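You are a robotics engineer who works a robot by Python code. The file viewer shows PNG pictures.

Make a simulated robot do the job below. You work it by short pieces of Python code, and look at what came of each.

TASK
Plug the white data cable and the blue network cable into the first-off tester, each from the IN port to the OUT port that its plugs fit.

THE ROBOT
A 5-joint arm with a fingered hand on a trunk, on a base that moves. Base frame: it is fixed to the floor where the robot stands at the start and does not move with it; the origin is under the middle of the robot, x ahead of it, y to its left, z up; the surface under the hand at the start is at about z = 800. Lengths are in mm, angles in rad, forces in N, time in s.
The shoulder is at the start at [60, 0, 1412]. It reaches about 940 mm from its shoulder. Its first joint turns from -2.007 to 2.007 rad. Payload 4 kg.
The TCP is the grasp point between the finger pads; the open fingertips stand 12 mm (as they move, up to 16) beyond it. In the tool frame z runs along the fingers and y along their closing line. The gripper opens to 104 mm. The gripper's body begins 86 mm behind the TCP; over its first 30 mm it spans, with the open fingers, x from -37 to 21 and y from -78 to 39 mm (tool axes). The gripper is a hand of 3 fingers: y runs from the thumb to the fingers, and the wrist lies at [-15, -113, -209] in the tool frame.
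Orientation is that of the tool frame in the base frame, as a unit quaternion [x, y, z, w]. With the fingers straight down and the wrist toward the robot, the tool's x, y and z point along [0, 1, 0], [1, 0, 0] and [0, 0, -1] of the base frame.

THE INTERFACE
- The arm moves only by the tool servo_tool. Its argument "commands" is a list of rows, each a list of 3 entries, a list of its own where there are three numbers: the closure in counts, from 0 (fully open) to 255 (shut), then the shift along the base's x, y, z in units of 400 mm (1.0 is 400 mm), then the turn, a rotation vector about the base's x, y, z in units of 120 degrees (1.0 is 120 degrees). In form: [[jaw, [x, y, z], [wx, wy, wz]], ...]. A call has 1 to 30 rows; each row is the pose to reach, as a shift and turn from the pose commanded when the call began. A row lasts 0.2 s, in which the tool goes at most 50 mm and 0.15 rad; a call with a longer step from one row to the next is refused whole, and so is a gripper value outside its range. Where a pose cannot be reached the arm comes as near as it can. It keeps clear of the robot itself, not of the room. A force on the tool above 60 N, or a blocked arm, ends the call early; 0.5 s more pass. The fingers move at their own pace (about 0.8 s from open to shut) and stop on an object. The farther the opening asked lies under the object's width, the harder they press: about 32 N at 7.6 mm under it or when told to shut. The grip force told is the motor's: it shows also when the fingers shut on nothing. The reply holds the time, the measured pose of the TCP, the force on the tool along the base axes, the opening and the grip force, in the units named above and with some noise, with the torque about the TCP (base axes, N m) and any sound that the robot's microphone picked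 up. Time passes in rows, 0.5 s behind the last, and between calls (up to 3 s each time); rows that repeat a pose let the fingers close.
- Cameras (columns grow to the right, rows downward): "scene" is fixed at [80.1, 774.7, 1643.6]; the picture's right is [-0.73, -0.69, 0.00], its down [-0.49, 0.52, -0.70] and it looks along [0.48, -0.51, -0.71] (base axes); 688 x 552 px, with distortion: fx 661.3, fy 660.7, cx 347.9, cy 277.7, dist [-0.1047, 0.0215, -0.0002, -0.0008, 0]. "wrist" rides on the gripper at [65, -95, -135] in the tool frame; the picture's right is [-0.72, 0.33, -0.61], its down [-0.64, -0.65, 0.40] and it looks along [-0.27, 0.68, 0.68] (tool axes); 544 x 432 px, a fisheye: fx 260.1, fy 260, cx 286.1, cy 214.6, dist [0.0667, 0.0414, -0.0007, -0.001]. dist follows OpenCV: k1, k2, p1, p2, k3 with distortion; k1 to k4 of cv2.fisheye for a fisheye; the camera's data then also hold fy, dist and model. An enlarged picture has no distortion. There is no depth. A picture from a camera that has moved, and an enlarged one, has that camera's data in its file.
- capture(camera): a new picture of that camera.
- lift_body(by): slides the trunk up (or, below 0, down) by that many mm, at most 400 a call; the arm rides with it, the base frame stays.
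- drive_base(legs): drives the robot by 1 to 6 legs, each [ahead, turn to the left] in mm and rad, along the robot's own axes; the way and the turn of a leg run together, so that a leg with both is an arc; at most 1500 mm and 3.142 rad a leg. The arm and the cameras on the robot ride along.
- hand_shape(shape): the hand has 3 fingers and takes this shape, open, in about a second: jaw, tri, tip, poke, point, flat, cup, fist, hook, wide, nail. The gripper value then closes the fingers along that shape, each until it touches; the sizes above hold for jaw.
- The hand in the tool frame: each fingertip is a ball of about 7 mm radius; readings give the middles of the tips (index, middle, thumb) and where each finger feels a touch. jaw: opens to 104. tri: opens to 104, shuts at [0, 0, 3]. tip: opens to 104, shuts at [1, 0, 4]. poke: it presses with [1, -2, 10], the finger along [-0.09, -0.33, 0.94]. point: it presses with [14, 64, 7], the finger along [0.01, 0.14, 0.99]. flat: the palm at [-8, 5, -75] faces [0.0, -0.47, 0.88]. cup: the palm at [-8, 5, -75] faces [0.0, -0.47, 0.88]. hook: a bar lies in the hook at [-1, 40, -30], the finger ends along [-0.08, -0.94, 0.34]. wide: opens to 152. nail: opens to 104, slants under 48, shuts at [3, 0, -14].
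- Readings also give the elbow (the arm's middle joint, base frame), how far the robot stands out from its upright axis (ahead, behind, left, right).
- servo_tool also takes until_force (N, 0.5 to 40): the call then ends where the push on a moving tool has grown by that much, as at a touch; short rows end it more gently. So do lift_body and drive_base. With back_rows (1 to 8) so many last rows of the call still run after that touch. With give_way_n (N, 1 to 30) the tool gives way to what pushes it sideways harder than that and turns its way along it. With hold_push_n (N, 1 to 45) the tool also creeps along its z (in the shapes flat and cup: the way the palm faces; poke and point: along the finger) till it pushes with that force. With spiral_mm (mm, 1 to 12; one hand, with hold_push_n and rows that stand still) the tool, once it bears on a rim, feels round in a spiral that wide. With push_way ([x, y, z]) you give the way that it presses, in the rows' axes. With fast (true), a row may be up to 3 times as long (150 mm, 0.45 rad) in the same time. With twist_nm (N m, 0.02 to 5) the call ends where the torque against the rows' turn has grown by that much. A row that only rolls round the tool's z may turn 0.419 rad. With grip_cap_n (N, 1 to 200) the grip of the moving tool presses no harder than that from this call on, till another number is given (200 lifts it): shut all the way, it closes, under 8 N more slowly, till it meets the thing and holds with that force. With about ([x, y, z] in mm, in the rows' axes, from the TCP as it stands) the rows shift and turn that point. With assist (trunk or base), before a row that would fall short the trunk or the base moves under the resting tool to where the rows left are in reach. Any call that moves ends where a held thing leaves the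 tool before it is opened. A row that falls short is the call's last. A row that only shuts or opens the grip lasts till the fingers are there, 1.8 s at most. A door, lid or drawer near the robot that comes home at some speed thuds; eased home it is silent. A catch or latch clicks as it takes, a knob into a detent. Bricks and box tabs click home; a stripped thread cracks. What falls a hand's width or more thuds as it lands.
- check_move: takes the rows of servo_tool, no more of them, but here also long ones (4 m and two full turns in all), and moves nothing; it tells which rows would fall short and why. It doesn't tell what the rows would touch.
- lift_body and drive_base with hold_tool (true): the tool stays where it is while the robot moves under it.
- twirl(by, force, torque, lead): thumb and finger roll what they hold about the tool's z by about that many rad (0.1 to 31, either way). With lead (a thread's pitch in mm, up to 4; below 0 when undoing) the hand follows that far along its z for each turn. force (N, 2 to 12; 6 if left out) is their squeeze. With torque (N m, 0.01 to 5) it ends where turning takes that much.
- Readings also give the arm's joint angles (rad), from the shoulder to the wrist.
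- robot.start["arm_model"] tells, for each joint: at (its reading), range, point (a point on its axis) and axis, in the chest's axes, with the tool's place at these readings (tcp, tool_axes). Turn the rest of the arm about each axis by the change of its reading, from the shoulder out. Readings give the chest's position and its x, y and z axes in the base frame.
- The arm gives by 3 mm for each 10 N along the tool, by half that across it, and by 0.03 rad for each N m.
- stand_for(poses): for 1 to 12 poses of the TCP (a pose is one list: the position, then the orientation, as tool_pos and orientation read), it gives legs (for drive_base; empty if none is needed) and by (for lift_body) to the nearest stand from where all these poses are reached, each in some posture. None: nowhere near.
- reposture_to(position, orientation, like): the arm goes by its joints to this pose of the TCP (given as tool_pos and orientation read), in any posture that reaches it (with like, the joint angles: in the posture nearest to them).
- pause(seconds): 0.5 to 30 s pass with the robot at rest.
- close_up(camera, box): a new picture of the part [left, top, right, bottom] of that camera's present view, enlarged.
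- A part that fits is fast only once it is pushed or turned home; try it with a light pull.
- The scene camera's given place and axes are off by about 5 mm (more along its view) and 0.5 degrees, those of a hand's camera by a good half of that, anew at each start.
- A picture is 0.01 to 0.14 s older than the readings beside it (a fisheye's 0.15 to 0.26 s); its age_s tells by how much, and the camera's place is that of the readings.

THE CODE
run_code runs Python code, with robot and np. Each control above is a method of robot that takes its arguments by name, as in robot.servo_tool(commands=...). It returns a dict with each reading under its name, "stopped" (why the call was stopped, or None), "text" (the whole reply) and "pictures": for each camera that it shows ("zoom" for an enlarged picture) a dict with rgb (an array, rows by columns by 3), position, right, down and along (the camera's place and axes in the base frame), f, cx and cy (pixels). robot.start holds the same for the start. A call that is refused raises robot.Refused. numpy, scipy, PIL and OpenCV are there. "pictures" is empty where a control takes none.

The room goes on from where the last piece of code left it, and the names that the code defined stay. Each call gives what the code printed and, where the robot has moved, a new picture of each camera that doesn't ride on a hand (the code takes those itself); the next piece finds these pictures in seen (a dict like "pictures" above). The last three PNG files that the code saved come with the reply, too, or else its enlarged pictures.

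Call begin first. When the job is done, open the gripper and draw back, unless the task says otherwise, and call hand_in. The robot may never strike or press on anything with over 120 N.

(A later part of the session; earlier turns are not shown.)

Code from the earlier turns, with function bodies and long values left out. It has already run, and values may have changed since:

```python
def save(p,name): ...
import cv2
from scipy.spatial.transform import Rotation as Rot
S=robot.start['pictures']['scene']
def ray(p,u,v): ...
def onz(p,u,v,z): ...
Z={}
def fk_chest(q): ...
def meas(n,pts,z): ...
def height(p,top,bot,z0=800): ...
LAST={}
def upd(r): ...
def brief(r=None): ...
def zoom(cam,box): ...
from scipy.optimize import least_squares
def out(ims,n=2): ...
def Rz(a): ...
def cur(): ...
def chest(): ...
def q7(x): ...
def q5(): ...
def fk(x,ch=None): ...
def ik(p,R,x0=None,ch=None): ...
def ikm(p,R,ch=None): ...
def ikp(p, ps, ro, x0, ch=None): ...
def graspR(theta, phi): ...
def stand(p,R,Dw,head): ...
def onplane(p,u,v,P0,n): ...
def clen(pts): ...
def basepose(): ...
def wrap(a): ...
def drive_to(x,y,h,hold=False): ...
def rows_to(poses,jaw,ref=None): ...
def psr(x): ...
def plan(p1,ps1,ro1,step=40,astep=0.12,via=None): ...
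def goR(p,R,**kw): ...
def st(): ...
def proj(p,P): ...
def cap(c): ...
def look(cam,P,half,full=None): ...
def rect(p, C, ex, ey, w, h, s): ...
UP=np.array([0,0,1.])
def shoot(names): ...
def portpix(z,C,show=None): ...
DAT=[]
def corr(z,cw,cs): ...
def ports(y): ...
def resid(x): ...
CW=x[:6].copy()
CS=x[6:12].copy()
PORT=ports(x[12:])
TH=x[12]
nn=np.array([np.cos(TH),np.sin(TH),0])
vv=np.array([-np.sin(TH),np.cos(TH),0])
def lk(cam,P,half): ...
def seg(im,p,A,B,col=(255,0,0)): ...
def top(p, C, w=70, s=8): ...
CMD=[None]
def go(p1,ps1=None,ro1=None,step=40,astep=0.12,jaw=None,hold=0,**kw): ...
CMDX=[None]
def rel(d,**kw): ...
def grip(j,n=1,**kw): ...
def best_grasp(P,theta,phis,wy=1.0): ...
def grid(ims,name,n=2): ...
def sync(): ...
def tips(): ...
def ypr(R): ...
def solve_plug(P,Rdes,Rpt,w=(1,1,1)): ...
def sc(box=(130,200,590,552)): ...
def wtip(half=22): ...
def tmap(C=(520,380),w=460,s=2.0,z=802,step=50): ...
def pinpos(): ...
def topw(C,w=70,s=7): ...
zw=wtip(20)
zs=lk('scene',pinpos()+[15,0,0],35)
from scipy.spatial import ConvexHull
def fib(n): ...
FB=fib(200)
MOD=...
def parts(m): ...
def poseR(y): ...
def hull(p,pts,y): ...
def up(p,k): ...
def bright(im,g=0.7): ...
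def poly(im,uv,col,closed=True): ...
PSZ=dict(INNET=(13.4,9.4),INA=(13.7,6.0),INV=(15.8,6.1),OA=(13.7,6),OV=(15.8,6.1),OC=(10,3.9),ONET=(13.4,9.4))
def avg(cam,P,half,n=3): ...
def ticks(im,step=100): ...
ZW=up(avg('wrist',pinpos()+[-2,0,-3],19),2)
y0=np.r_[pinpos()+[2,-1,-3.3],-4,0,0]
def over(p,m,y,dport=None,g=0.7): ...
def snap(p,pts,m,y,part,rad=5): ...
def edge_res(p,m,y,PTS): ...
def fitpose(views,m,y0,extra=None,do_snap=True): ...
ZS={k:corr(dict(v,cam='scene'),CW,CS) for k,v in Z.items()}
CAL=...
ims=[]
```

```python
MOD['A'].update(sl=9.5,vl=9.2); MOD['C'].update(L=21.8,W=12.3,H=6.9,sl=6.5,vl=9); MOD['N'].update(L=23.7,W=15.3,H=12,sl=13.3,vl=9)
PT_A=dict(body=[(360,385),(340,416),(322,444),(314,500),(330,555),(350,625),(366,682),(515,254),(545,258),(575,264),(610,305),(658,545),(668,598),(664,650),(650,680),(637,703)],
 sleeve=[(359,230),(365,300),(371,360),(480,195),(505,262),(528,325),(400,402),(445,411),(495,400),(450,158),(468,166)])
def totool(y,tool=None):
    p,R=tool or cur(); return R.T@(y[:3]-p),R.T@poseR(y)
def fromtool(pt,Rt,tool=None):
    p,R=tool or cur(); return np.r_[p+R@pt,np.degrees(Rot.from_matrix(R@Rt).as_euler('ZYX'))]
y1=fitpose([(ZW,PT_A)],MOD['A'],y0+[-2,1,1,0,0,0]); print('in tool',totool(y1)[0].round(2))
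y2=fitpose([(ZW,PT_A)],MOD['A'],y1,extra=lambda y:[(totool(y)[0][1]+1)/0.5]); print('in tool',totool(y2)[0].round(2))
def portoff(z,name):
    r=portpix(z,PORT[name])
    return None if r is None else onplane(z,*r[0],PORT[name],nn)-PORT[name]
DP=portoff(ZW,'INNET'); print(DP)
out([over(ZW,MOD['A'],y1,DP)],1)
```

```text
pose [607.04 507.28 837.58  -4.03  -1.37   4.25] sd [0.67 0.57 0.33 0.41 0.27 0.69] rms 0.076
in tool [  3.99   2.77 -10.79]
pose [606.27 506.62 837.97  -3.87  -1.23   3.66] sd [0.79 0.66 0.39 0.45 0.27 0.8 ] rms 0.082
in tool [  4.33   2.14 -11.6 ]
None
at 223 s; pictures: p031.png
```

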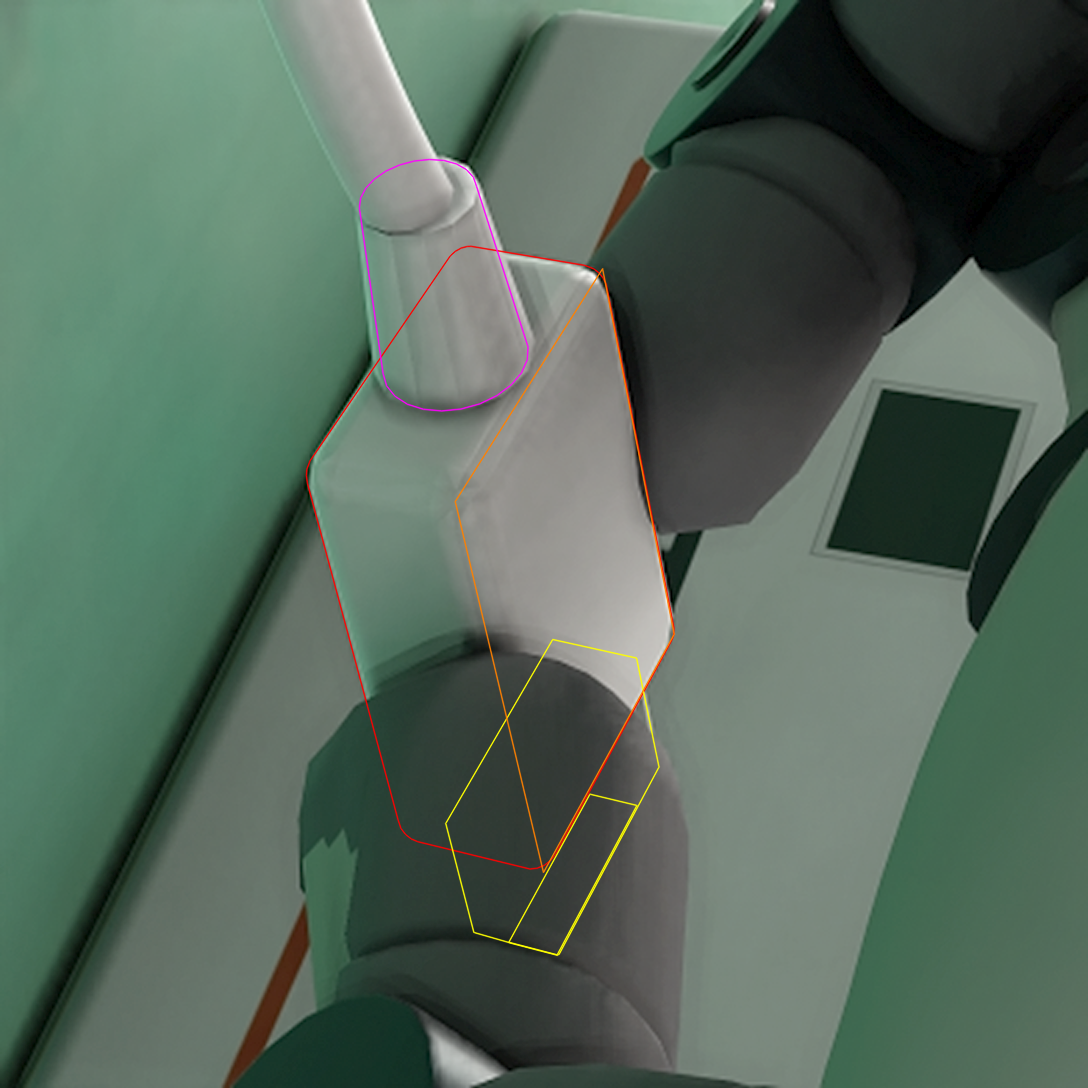

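```python
def portfit(z,names,d0=(0,0),rad=3.0):
    d=np.array(d0,float); g=cv2.GaussianBlur(z['rgb'][...,1].astype(np.float32),(0,0),1)
    def samp(P):
        uv=proj(z,P).astype(np.float32); return cv2.remap(g,uv[None,:,0],uv[None,:,1],cv2.INTER_LINEAR,borderValue=-1000)[0]
    for rad_ in [rad,1.0]:
        o={0:[],1:[]}
        for k in names:
            dd=PORT[k]-z['position']
            if dd@z['along']<0.6*np.linalg.norm(dd): continue
            w,h=PSZ[k]; C=PORT[k]+d[0]*vv+d[1]*UP
            for ax,(e,t,a,b) in enumerate([(vv,UP,w,h),(UP,vv,h,w)]):
                for sg in [1,-1]:
                    for u in np.linspace(-.35,.35,8):
                        s=np.arange(-rad_-.3,rad_+.3,.05); pr=samp(C+t*u*b+sg*e*(a/2+s[:,None]))
                        if pr.min()<0: continue
                        df=pr[8:]-pr[:-8]; i=np.argmax(df)
                        if pr[i]<0.55*pr[i+8] and df[i]>20: o[ax].append((sg,sg*s[i+4]))
        for ax in [0,1]:
            A=np.array(o[ax]).reshape(-1,2); ms=[np.median(A[A[:,0]==sg,1]) for sg in [1,-1] if (A[:,0]==sg).sum()>=3]
            if not ms: print('port axis missing',ax); return None
            d[ax]+=np.mean(ms)
            if rad_==1.0: print(' port ax',ax,len(A),np.round(ms,2),end='')
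    print(' ->',d.round(2)); return d[0]*vv+d[1]*UP
DP=portfit(ZW,['INNET'])
HP,HR=totool(y1); ZW0=ZW; PT0=PT_A
def plugnow(): return fromtool(HP,HR)
def tip_of(y,m): return y[:3]+poseR(y)@[m['L']/2+m['sl'],0,0]
def place(tipP,m,Rdes=None,w=(1,1.2,1.2),**kw):
    Rdes=Rz(TH) if Rdes is None else Rdes; off=HP+HR@[m['L']/2+m['sl'],0,0]; R=cur()[1]
    for _ in range(3):
        yy,Rp,xx=solve_plug(tipP-R@off,Rdes,HR,w); R=fk(xx)[1]
    print('plug ypr',ypr(Rp),'q',xx.round(2))
    return go(tipP-R@off,*yy,**kw)
M=MOD['A']; sync()
place(PORT['INA']+DP-8*nn,M,step=4,astep=0.03); upd(robot.pause(seconds=.5)); st(); tips()
def track(ZWn,Zref,PTS):
    # carry outline points from a reference wrist picture (camera is fixed to the hand)
    o={}
    for k,v in PTS.items():
        Pw=np.array([ray(Zref,*q)[1] for q in v])@Zref['tool'][1]@ZWn['tool'][1].T
        o[k]=proj(ZWn,ZWn['position']+Pw*150)
    return o
def check(port,refs,half=26,show=True):
    global HP,HR,DP,ZW,Y
    ZW=up(avg('wrist',plugnow()[:3]+4*nn+3*UP,half,2),2)
    Y=fitpose([(ZW,track(ZW,ZW0,PT0))],M,plugnow()); HP,HR=totool(Y)
    d=portfit(ZW,refs,(DP@vv,DP[2]))
    if d is not None: DP=d
    e=tip_of(Y,M)-PORT[port]-DP; print('tip-port: depth %.2f left %.2f up %.2f'%(e@nn,e@vv,e[2]),'HP',HP.round(2))
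    if show: out([over(ZW,M,Y,DP)],1)
    return e
e=check('INA',['INNET'])
```

```text
port ax 0 16 [-0.15  0.2 ] port ax 1 16 [-0.15  0.15] -> [1.5  0.07]
plug ypr [-1.  -2.2 -2.7] q [-0.91  1.53  0.73  0.04 -1.06]
pos [633.7, 502.4, 836.7] q [-0.913  1.515  0.75   0.028 -1.056] F [-0.16, -0.4, -0.16] T [0.01, -0.01, 0.01] gap 10.1 6.5 chest [46.7, -90.5, 1232.2]
tips [2.9, 11.7, -12.6] [2.4, -15.3, -15.4] touch [[2.4, 7.2, -12.2], None, [1.7, -9.2, -11.2]]
pose [ 6.2390e+02  5.0462e+02  8.4148e+02 -4.4000e-01 -2.6700e+00 -4.6400e+00] sd [0.67 0.59 0.42 0.44 0.34 0.7 ] rms 0.087
 port ax 0 8 [-0.] port ax 1 13 [-1.    0.95] -> [1.7  1.65]
tip-port: depth -8.13 left 0.94 up 0.40 HP [  3.93   2.49 -10.11]
at 225 s; pictures: scene, p032.png
```

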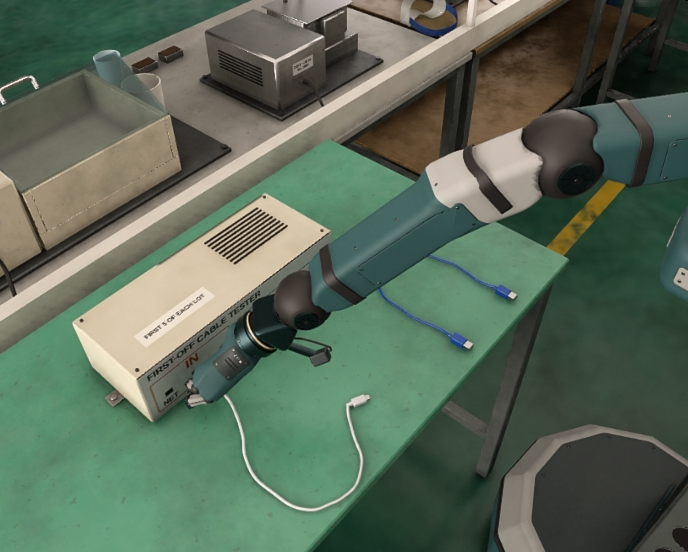

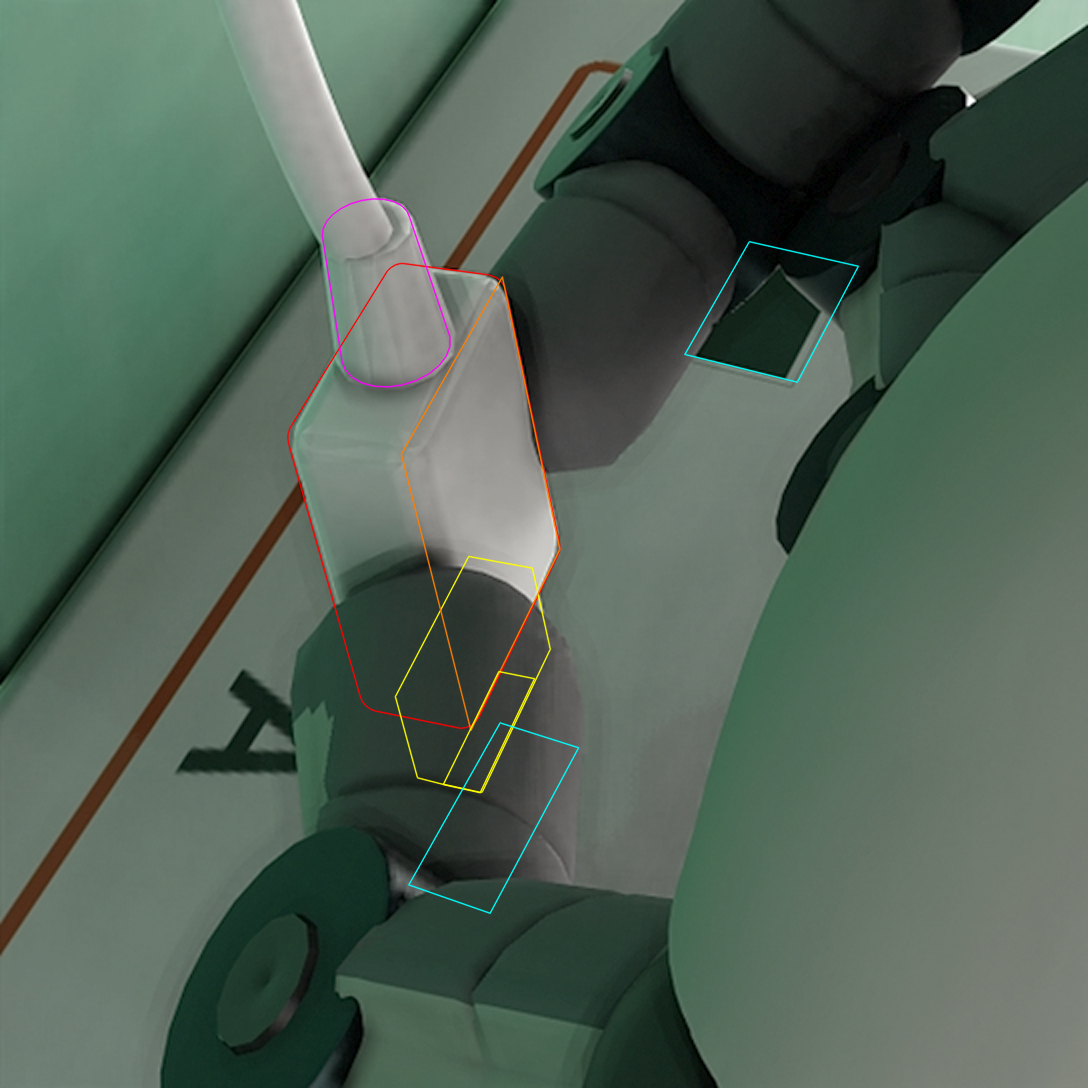

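```python
np.set_printoptions(suppress=True)
SC=6
def ratio(im):
    g=cv2.GaussianBlur(im[...,1].astype(np.float32),(0,0),0.8); return np.log(g+5)
REF={}
for name in ['INNET','INA','OC','ONET']:
    st_=[]
    for n,z,uv,_ in DAT:
        if n!=name or z['cam']!='wrist': continue
        zz=corr(z,CW,CS); C=onplane(zz,*uv,PORT[name],nn)
        im=rect(zz,C-7*UP,-vv,UP,50,46,SC); a=ratio(im); a[cv2.dilate((im.sum(2)==0).astype(np.uint8),np.ones((9,9)))>0]=np.nan; st_.append(a-np.nanmedian(a))
    REF[name]=np.nan_to_num(np.nanmedian(st_,0))
def grad(a): return np.dstack([cv2.Sobel(a,cv2.CV_32F,1,0),cv2.Sobel(a,cv2.CV_32F,0,1)])/8
def texfit(z,names,d0,rad=4):
    sc=0
    for name in names:
        im=rect(z,PORT[name]+d0-7*UP,-vv,UP,50+2*rad,46+2*rad,SC); G=grad(ratio(im)); T=grad(REF[name].astype(np.float32))
        def nrm(G):
            m=np.linalg.norm(G,axis=2,keepdims=True); return (G/(m+0.08)*(m>0.04)).astype(np.float32)
        sc=sc+cv2.matchTemplate(nrm(G),nrm(T),cv2.TM_CCORR)
    i,j=np.unravel_index(np.argmax(sc),sc.shape)
    def sub(a,k): return k if k in(0,len(a)-1) else k+0.5*(a[k-1]-a[k+1])/(a[k-1]-2*a[k]+a[k+1])
    d=d0-vv*(sub(sc[i],j)/SC-rad)-UP*(sub(sc[:,j],i)/SC-rad)
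    print(' tex',names,'dv %.2f dz %.2f score %.0f'%(d@vv,d[2],sc.max())); return d
for nm in [['INA'],['INNET'],['INA','INNET']]: d=texfit(ZW,nm,DP)
texfit(ZW0,['INNET'],DP)
DP=d
def check(port,refs,half=26,show=True):
    global HP,HR,DP,ZW,Y
    ZW=up(avg('wrist',plugnow()[:3]+4*nn,half,2),2)
    Y=fitpose([(ZW,track(ZW,ZW0,PT0))],M,plugnow()); HP,HR=totool(Y)
    DP=texfit(ZW,refs,DP)
    e=tip_of(Y,M)-PORT[port]-DP; print('tip-port: depth %.2f left %.2f up %.2f'%(e@nn,e@vv,e[2]),'HP',HP.round(2))
    if show: out([over(ZW,M,Y,DP)],1)
    return e
out([cv2.cvtColor(np.clip(128+100*REF[k],0,255).astype(np.uint8),cv2.COLOR_GRAY2RGB) for k in REF]+[bright(rect(ZW,PORT['INA']+DP-7*UP,-vv,UP,50,46,SC))],5)
```

```text
code39:12: RuntimeWarning: All-NaN slice encountered
  REF[name]=np.nan_to_num(np.nanmedian(st_,0))
 tex ['INA'] dv 1.61 dz 0.95 score 1797
 tex ['INNET'] dv 1.48 dz 0.76 score 1039
 tex ['INA', 'INNET'] dv 1.56 dz 0.87 score 2746
 tex ['INNET'] dv 1.50 dz -0.02 score 998
at 225 s; pictures: p033.png
```

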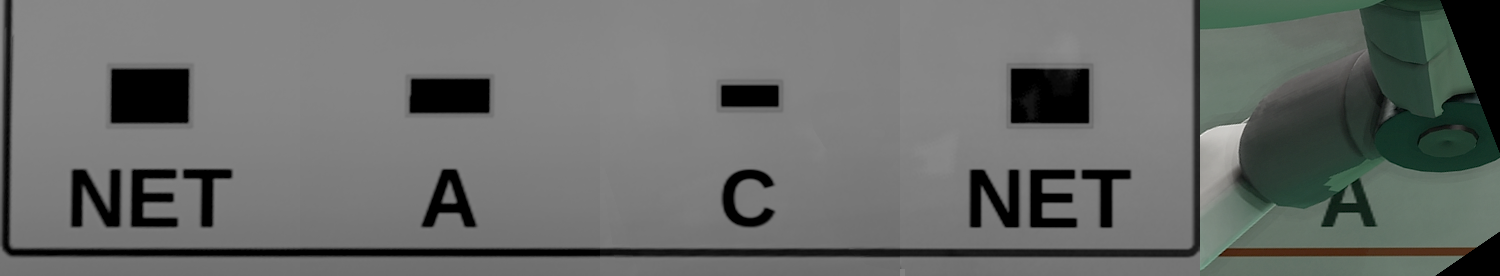

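```python
sync()
place(PORT['INA']+DP-6*nn,M,w=(1.7,1.2,1),step=3,astep=0.02); upd(robot.pause(seconds=.5)); st()
e=check('INA',['INA','INNET'],show=False)
for k in range(2):
    rel(-(e+(4-k)*nn),step=2); upd(robot.pause(seconds=.5)); st()
    e=check('INA',['INA','INNET'],show=(k==1))
```

```text
plug ypr [-3.1 -2.4 -0.9] q [-0.91  1.52  0.77 -0.05 -1.  ]
pos [636.1, 502.8, 835.8] q [-0.908  1.515  0.777 -0.045 -1.   ] F [0.19, -0.21, -0.35] T [-0.02, 0.0, -0.01] gap 10.1 5.9 chest [46.7, -90.5, 1232.2]
pose [629.36 505.25 838.98  -3.69  -3.27   0.08] sd [0.72 0.61 0.39 0.44 0.3  0.76] rms 0.093
 tex ['INA', 'INNET'] dv 0.30 dz 0.72 score 3988
tip-port: depth -2.74 left 1.56 up -0.96 HP [ 2.84  2.6  -6.84]
pos [635.5, 502.3, 836.5] q [-0.908  1.51   0.785 -0.051 -1.   ] F [0.09, -0.28, -0.07] T [0.0, 0.02, 0.0] gap 10.1 6.9 chest [46.7, -90.5, 1232.2]
pose [626.45 503.13 841.22  -2.18  -2.1   -1.87] sd [0.68 0.59 0.38 0.45 0.31 0.7 ] rms 0.079
 tex ['INA', 'INNET'] dv 0.71 dz 0.89 score 3814
tip-port: depth -5.65 left -0.30 up 0.67 HP [ 3.65  1.   -9.51]
pos [638.8, 500.8, 835.2] q [-0.904  1.517  0.771 -0.044 -1.004] F [-0.18, 0.04, 0.16] T [0.0, -0.01, -0.02] gap 10.1 6.5 chest [46.7, -90.5, 1232.2]
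pose [629.24 501.43 840.7   -2.42  -2.37  -1.97] sd [0.76 0.65 0.42 0.48 0.34 0.77] rms 0.085
 tex ['INA', 'INNET'] dv -0.31 dz 1.07 score 4149
tip-port: depth -2.94 left -1.16 up 0.08 HP [  3.52   0.77 -10.44]
at 229 s; pictures: scene, p034.png
```

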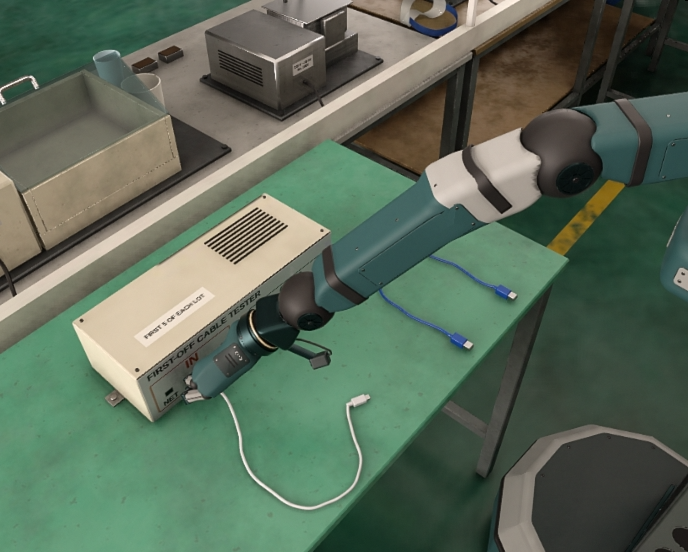

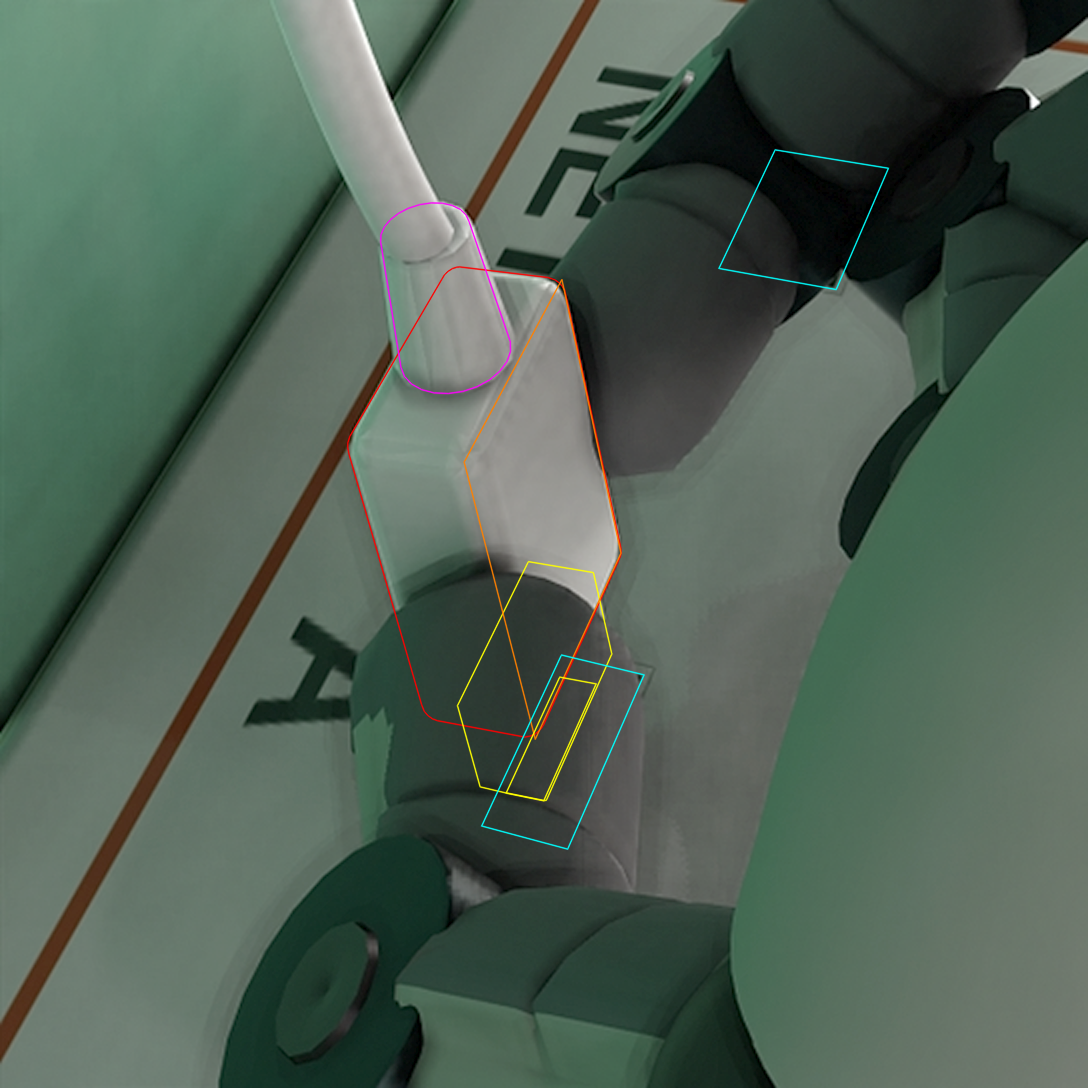

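```python
def track(ZWn,Zref,PTS):
    # the camera is fixed to the hand; zoom pictures keep the camera's axes
    return {k:(np.array(v,float)-[Zref['cx'],Zref['cy']])/Zref['f']*ZWn['f']+[ZWn['cx'],ZWn['cy']] for k,v in PTS.items()}
print([ (z['tool'][1].T@z['along']).round(3) for z in (ZW0,ZW)],[ (z['tool'][1].T@(z['position']-z['tool'][0])).round(1) for z in (ZW0,ZW)])
rel(0.7*vv); p_a=cur()[0]
r=rel(7*nn,step=0.7,until_force=3); st(); tips(); upd(robot.pause(seconds=.5)); st(); print('went',(cur()[0]-p_a).round(1))
e=check('INA',['INA','INNET'])
```

```text
[array([-0.269,  0.676,  0.686]), array([-0.267,  0.678,  0.685])] [array([  60.6,  -88.7, -138.5]), array([  60.1,  -90.5, -137.4])]
pos [643.8, 502.4, 834.6] q [-0.899  1.539  0.726 -0.019 -0.995] F [-0.3, -0.4, 0.2] T [0.0, -0.02, -0.02] gap 10.2 6.4 chest [46.7, -90.6, 1232.2]
tips [2.9, 11.7, -12.6] [3.0, -14.7, -15.1] touch [[1.7, 6.4, -11.4], None, [2.0, -9.3, -10.8]]
pos [643.8, 502.4, 834.5] q [-0.899  1.539  0.724 -0.019 -0.995] F [0.17, -0.15, -0.09] T [-0.04, 0.01, 0.0] gap 10.2 6.5 chest [46.7, -90.5, 1232.2]
went [ 5.   1.5 -0.7]
pose [635.01 503.73 840.48  -4.23  -1.92   1.2 ] sd [0.65 0.53 0.35 0.41 0.27 0.67] rms 0.087
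 tex ['INA', 'INNET'] dv 0.90 dz 1.59 score 4671
tip-port: depth 2.85 left -0.94 up -0.83 HP [  2.66   1.35 -10.29]
at 232 s; pictures: scene, p035.png
```

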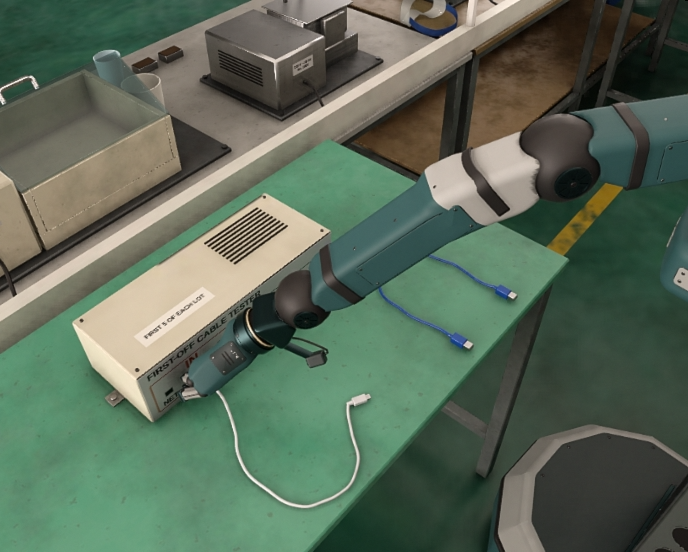

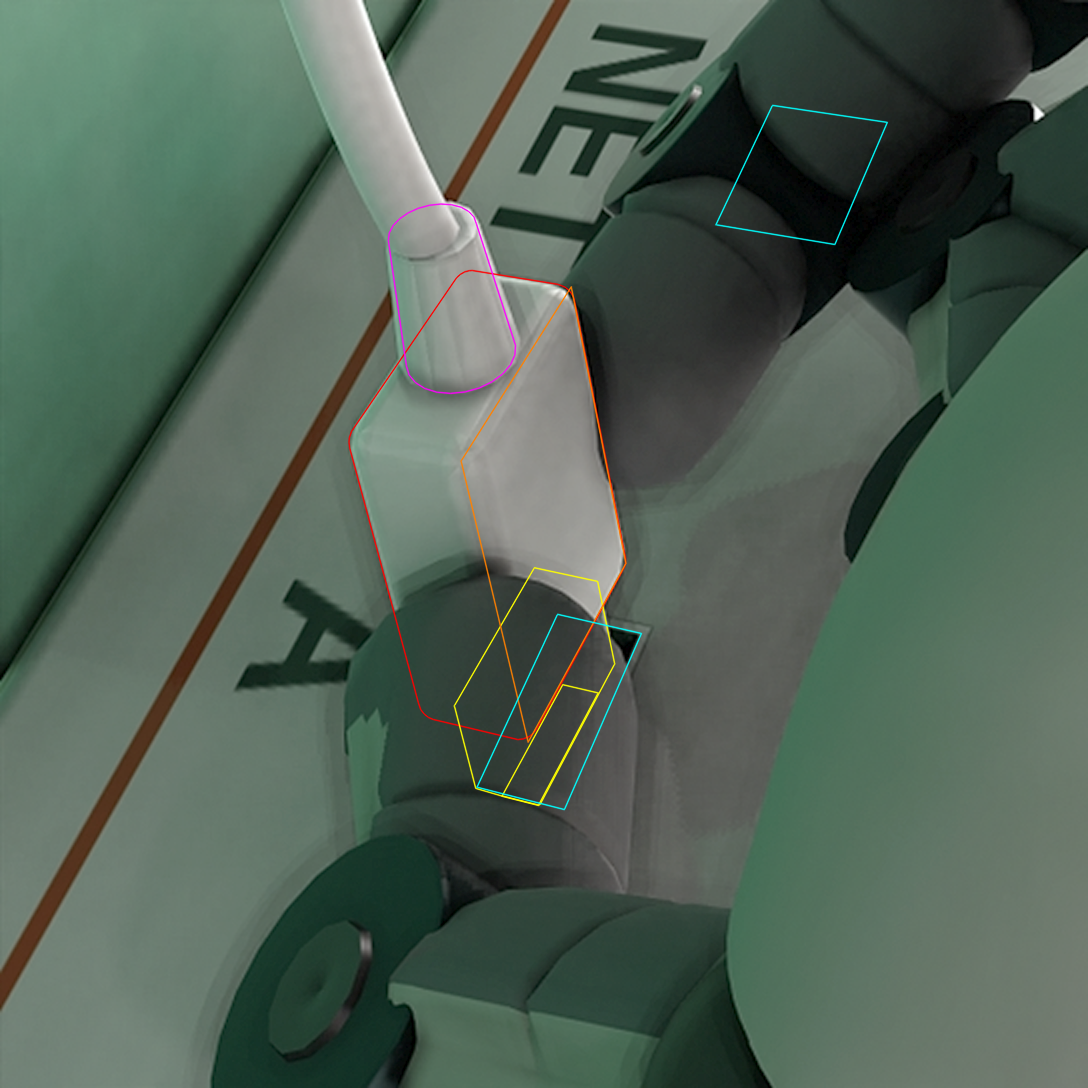

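```python
p_a=cur()[0]
r=rel(8*nn+0.8*vv+0.7*UP,step=0.7,until_force=4); st(); tips(); upd(robot.pause(seconds=.5)); st(); print('went',(cur()[0]-p_a).round(1)); print(r['text'][-400:])
e=check('INA',['INA','INNET'])
```

```text
STOP stopped in row 7: the force on the tool changed by as much as was asked; the commanded pose now lies on the row's line, as far along as the tool got
pos [645.5, 504.5, 835.8] q [-0.897  1.55   0.7   -0.005 -0.995] F [-1.6, 1.8, 0.2] T [0.0, 0.01, -0.02] gap 10.4 14.2 chest [46.5, -90.4, 1232.2]
tips [3.4, 11.7, -14.0] [3.0, -14.7, -15.1] touch [[1.1, 6.8, -10.0], None, [0.4, -8.4, -10.5]]
pos [645.2, 504.3, 835.5] q [-0.897  1.55   0.702 -0.007 -0.995] F [-1.42, 1.15, 0.0] T [-0.04, 0.0, 0.03] gap 10.4 10.2 chest [46.5, -90.4, 1232.2]
went [1.4 1.9 1. ]
ravel left (down, up): [-745.0, 245.0]
robot x, y, heading: [47.4, -90.5, -0.038]
stands out: [581.0, 286.0, 669.0, 326.0]
chest position: [46.5, -90.4, 1232.2]
chest axes: [[0.9994, -0.0347, 0.0001], [0.0347, 0.9994, -0.0004], [-0.0001, 0.0004, 1.0]]
stopped in row 7: the force on the tool changed by as much as was asked; the commanded pose now lies on the row's line, as far along as the tool got
pose [637.02 504.83 841.7   -3.06  -1.14   0.08] sd [0.8  0.69 0.44 0.5  0.39 0.96] rms 0.149
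 tex ['INA', 'INNET'] dv 0.66 dz 2.19 score 5072
tip-port: depth 4.95 left 0.75 up -0.50 HP [  2.06   0.51 -10.05]
at 234 s; pictures: scene, p036.png
```

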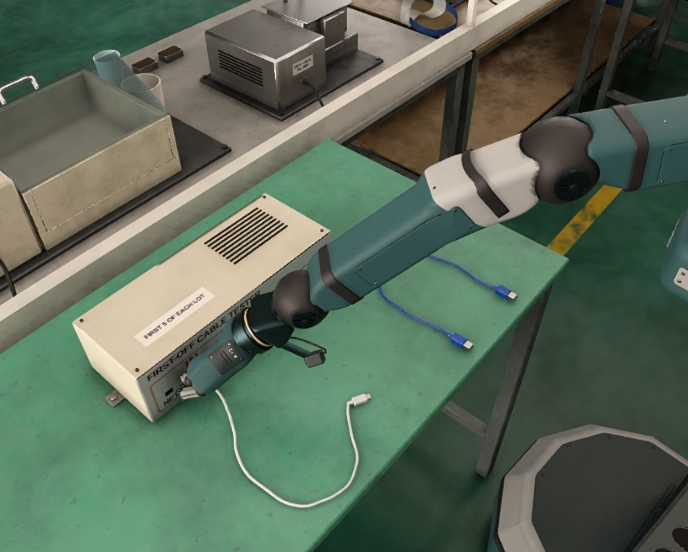

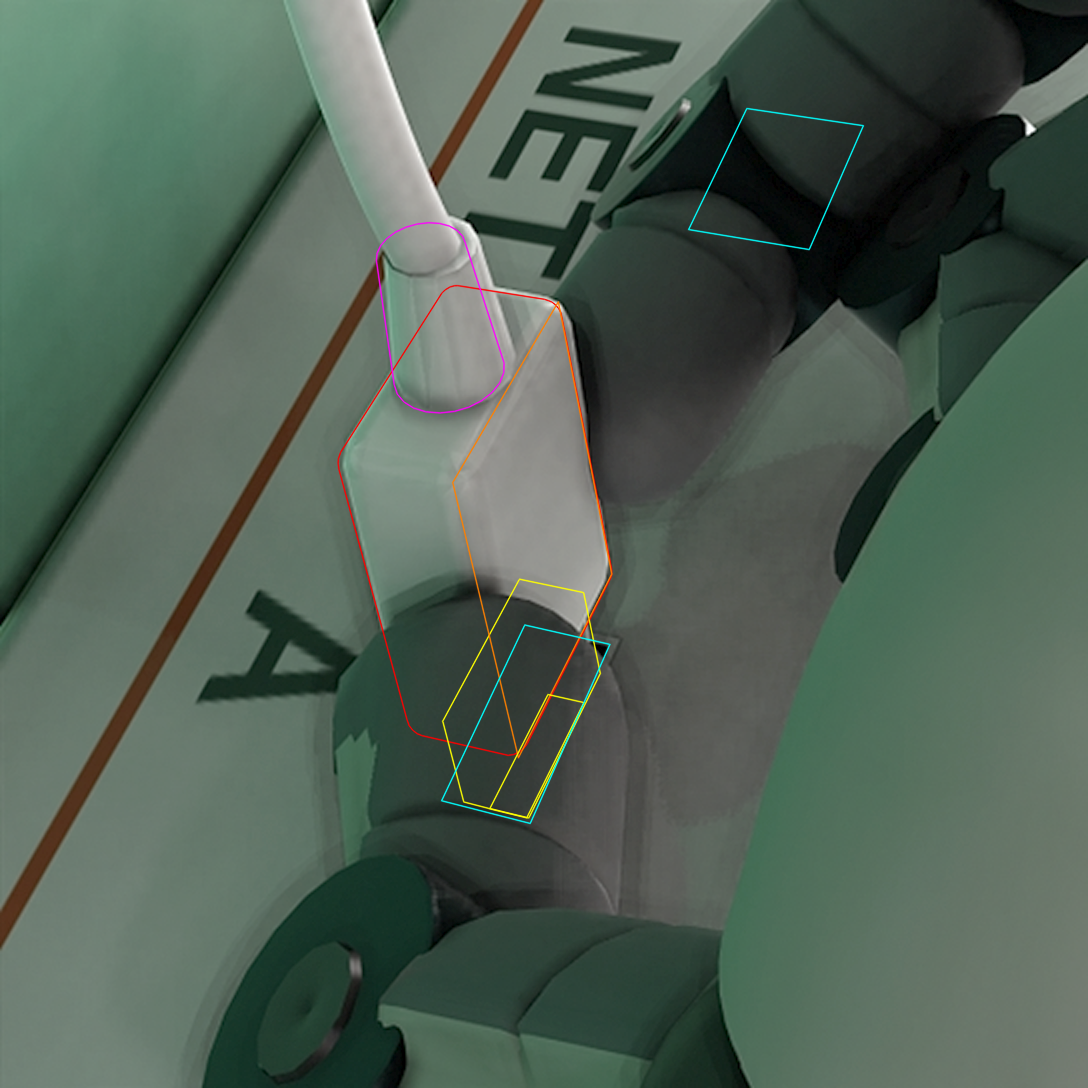

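```python
p_a=cur()[0]
r=rel(6*nn+1.0*vv,step=0.6,until_force=7); st(); tips(); print([l for l in r['text'].split('\n') if 'sound' in l or 'click' in l]); upd(robot.pause(seconds=.5)); st(); print('went',(cur()[0]-p_a).round(1))
def track(ZWn,Zref,PTS):
    return {k:(np.array(v,float)-[Zref['cx'],Zref['cy']])/Zref['f']*ZWn['f']+[ZWn['cx'],ZWn['cy']] for k,v in PTS.items()}
def snap(p,pts,m,y,part,rad=8):
    g=cv2.GaussianBlur(p['rgb'].astype(np.float32),(0,0),1.2); _,E=hull(p,parts(m)[part],y); o=[]
    for q in np.array(pts,float):
        n=E[np.argmax(E[:,:2]@q+E[:,2]),:2]; t=np.array([-n[1],n[0]]); s=np.arange(-rad-1,rad+1.01,.25)
        pr=np.mean([cv2.remap(g,(q[0]+k*t[0]+s*n[0]).astype(np.float32)[None],(q[1]+k*t[1]+s*n[1]).astype(np.float32)[None],cv2.INTER_LINEAR)[0] for k in range(-3,4)],0)
        d=np.linalg.norm(pr[8:]-pr[:-8],axis=1); o.append(q+n*s[4:-4][np.argmax(d)])
    return np.array(o)
e=check('INA',['INA','INNET'])
```

```text
STOP stopped in row 11: the force on the tool changed by as much as was asked; the commanded pose now lies on the row's line, as far along as the tool got
pos [647.2, 503.2, 835.8] q [-0.895  1.555  0.688 -0.002 -0.997] F [-2.8, -0.4, 2.1] T [0.01, -0.01, 0.0] gap 9.9 13.8 chest [46.3, -90.6, 1232.2]
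tips [5.4, 11.4, -12.5] [3.7, -14.4, -15.0] touch [[2.4, 7.2, -10.5], None, [0.9, -8.9, -11.5]]
[]
pos [647.2, 503.2, 835.7] q [-0.895  1.555  0.688 -0.002 -0.997] F [-3.36, -0.14, 1.56] T [0.04, 0.01, 0.01] gap 9.9 13.6 chest [46.3, -90.7, 1232.2]
went [ 2.  -1.1  0.2]
pose [635.15 502.1  841.62  -4.42  -2.83  -4.56] sd [0.91 0.8  0.51 0.68 0.36 0.99] rms 0.197
 tex ['INA', 'INNET'] dv 1.79 dz -0.60 score 4096
tip-port: depth 2.92 left -3.54 up 2.84 HP [  5.25  -1.   -12.36]
at 238 s; pictures: scene, p037.png
```

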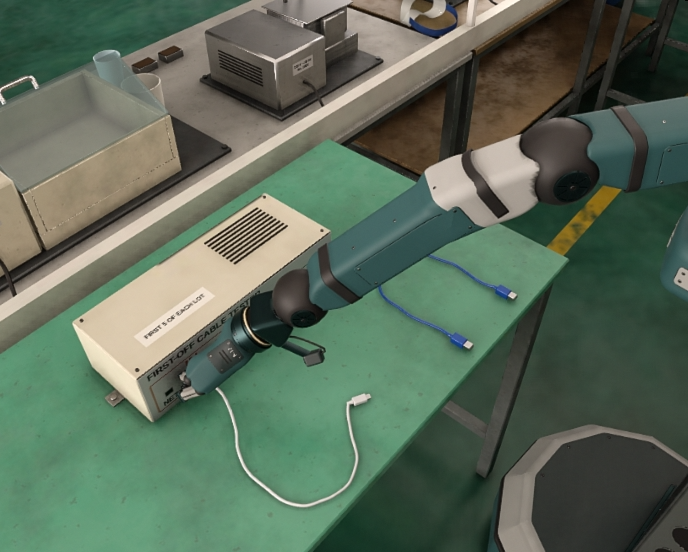

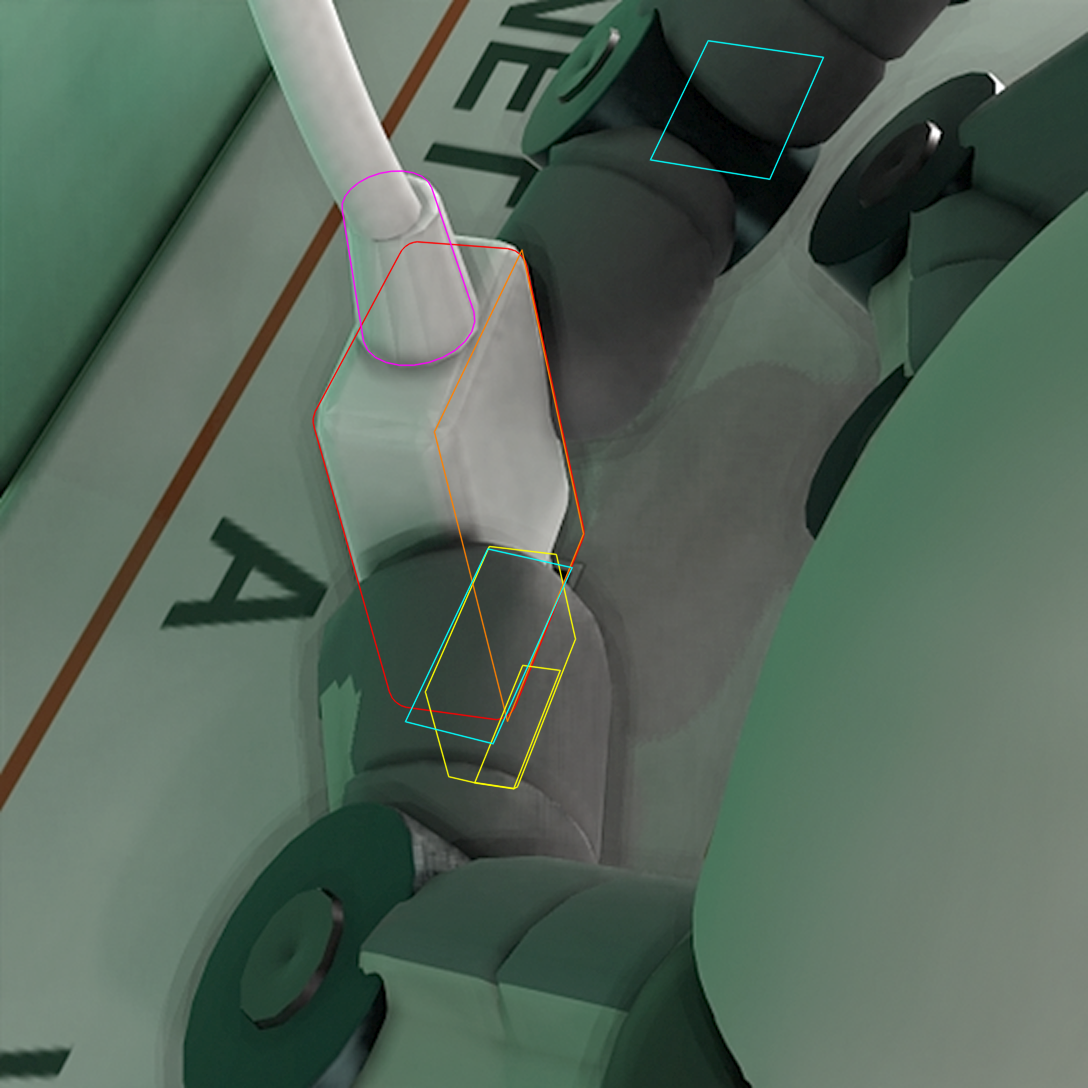

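```python
def sounds(r): return [l for l in r['text'].split('\n') if any(w in l.lower() for w in ['sound','click','heard','thud','crack'])]
def mf():
    upd(robot.pause(seconds=.6)); return np.array(LAST['mean force'])
grip(255,2,grip_cap_n=30); st(); tips()
def push_steps(n,fmax,d=1.0,k=0.35):
    for i in range(n):
        F=mf(); lat=F-nn*(F@nn); print(i,'F along %.1f left %.1f up %.1f'%(-F@nn,F@vv,F[2]),'pos',LAST['tool_pos'],'gap',LAST['finger_gap'],LAST['finger_force'],LAST['fingertips'][0],LAST['fingertips'][2],[t is not None for t in LAST.get('touch') or []])
        if -F@nn>fmax: break
        r=rel(d*nn+np.clip(k*lat,-.8,.8),step=1); s=sounds(r)
        if s: print(s); break
push_steps(6,9)
ZW=up(avg('wrist',pinpos()+4*nn,26,2),2); DP=texfit(ZW,['INA','INNET'],DP); out([ticks(over(ZW,None,None,DP))],1)
```

```text
pos [647.3, 504.3, 834.4] q [-0.895  1.559  0.686  0.    -0.997] F [-3.67, 0.38, 0.41] T [-0.01, -0.04, -0.01] gap 8.7 30.0 chest [46.4, -90.3, 1232.2]
tips [3.7, 12.4, -13.0] [2.8, -14.6, -14.4] touch [[0.9, 6.8, -8.2], None, [0.2, -8.8, -8.2]]
0 F along 4.2 left 2.4 up -1.0 pos [647.3, 504.3, 834.4] gap 8.7 29.9 [3.7, 12.4, -13.0] [2.8, -14.6, -14.4] [True, False, True]
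1 F along 5.6 left 2.8 up -1.1 pos [647.4, 504.2, 834.5] gap 8.7 30.0 [3.7, 12.4, -13.0] [2.8, -14.6, -14.4] [True, False, True]
2 F along 9.9 left -0.6 up 2.1 pos [649.1, 504.0, 834.9] gap 8.9 30.1 [3.7, 12.4, -13.0] [2.5, -14.7, -15.1] [True, False, True]
 tex ['INA', 'INNET'] dv 0.07 dz 0.36 score 4895
at 242 s; pictures: scene, p038.png
```

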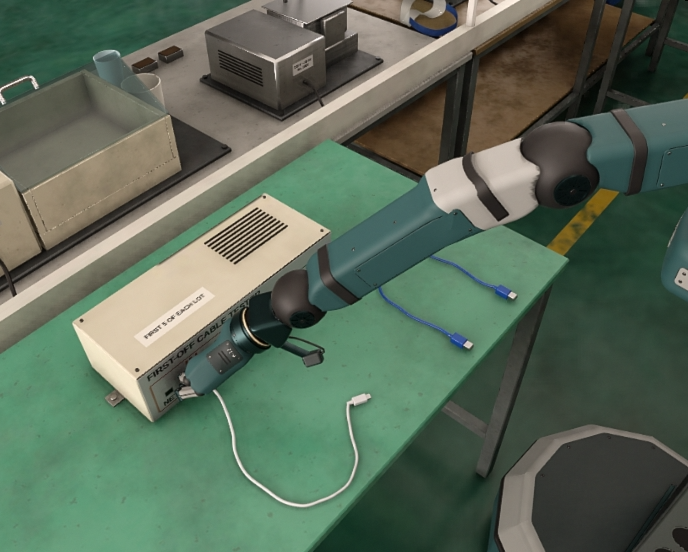

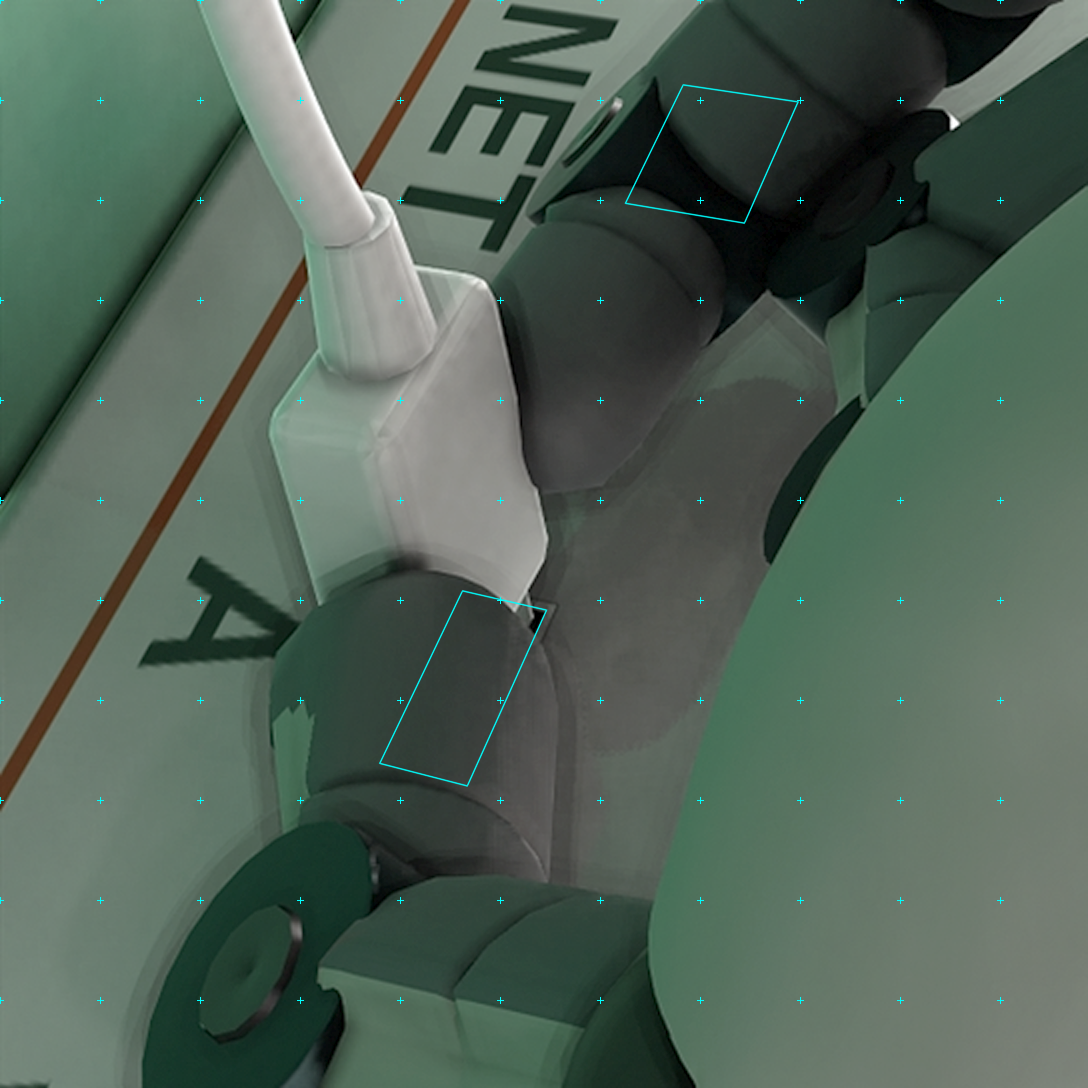

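```python
PT0=dict(body=[(312,358),(296,380),(280,404),(274,448),(286,495),(300,545),(313,592),(425,267),(450,271),(473,275),(495,300),(541,497),(547,530),(540,568),(530,585),(520,603)],
 sleeve=[(307,250),(312,295),(318,340),(396,218),(414,265),(431,315),(340,374),(368,380),(400,375),(372,191),(387,197)])
ZW0=ZW
Y=fitpose([(ZW,PT0)],M,plugnow()); HP,HR=totool(Y)
def rep(port):
    e=tip_of(Y,M)-PORT[port]-DP; a=poseR(Y)[:,0]; m_=e-a*(e@nn)/(a@nn)
    print('tip: depth %.2f left %.2f up %.2f | at mouth left %.2f up %.2f | yaw err %.1f pitch %.1f roll %.1f'%(e@nn,e@vv,e[2],m_@vv,m_[2],Y[3]-np.degrees(TH),Y[4],Y[5])); return e
rep('INA'); out([over(ZW,M,Y,DP)],1)
```

```text
pose [638.8  505.12 838.8   -4.43  -3.04   2.67] sd [0.64 0.53 0.35 0.42 0.29 0.74] rms 0.112
tip: depth 6.67 left 1.08 up -0.85 | at mouth left 1.82 up -1.21 | yaw err -6.4 pitch -3.0 roll 2.7
at 242 s; pictures: p039.png
```

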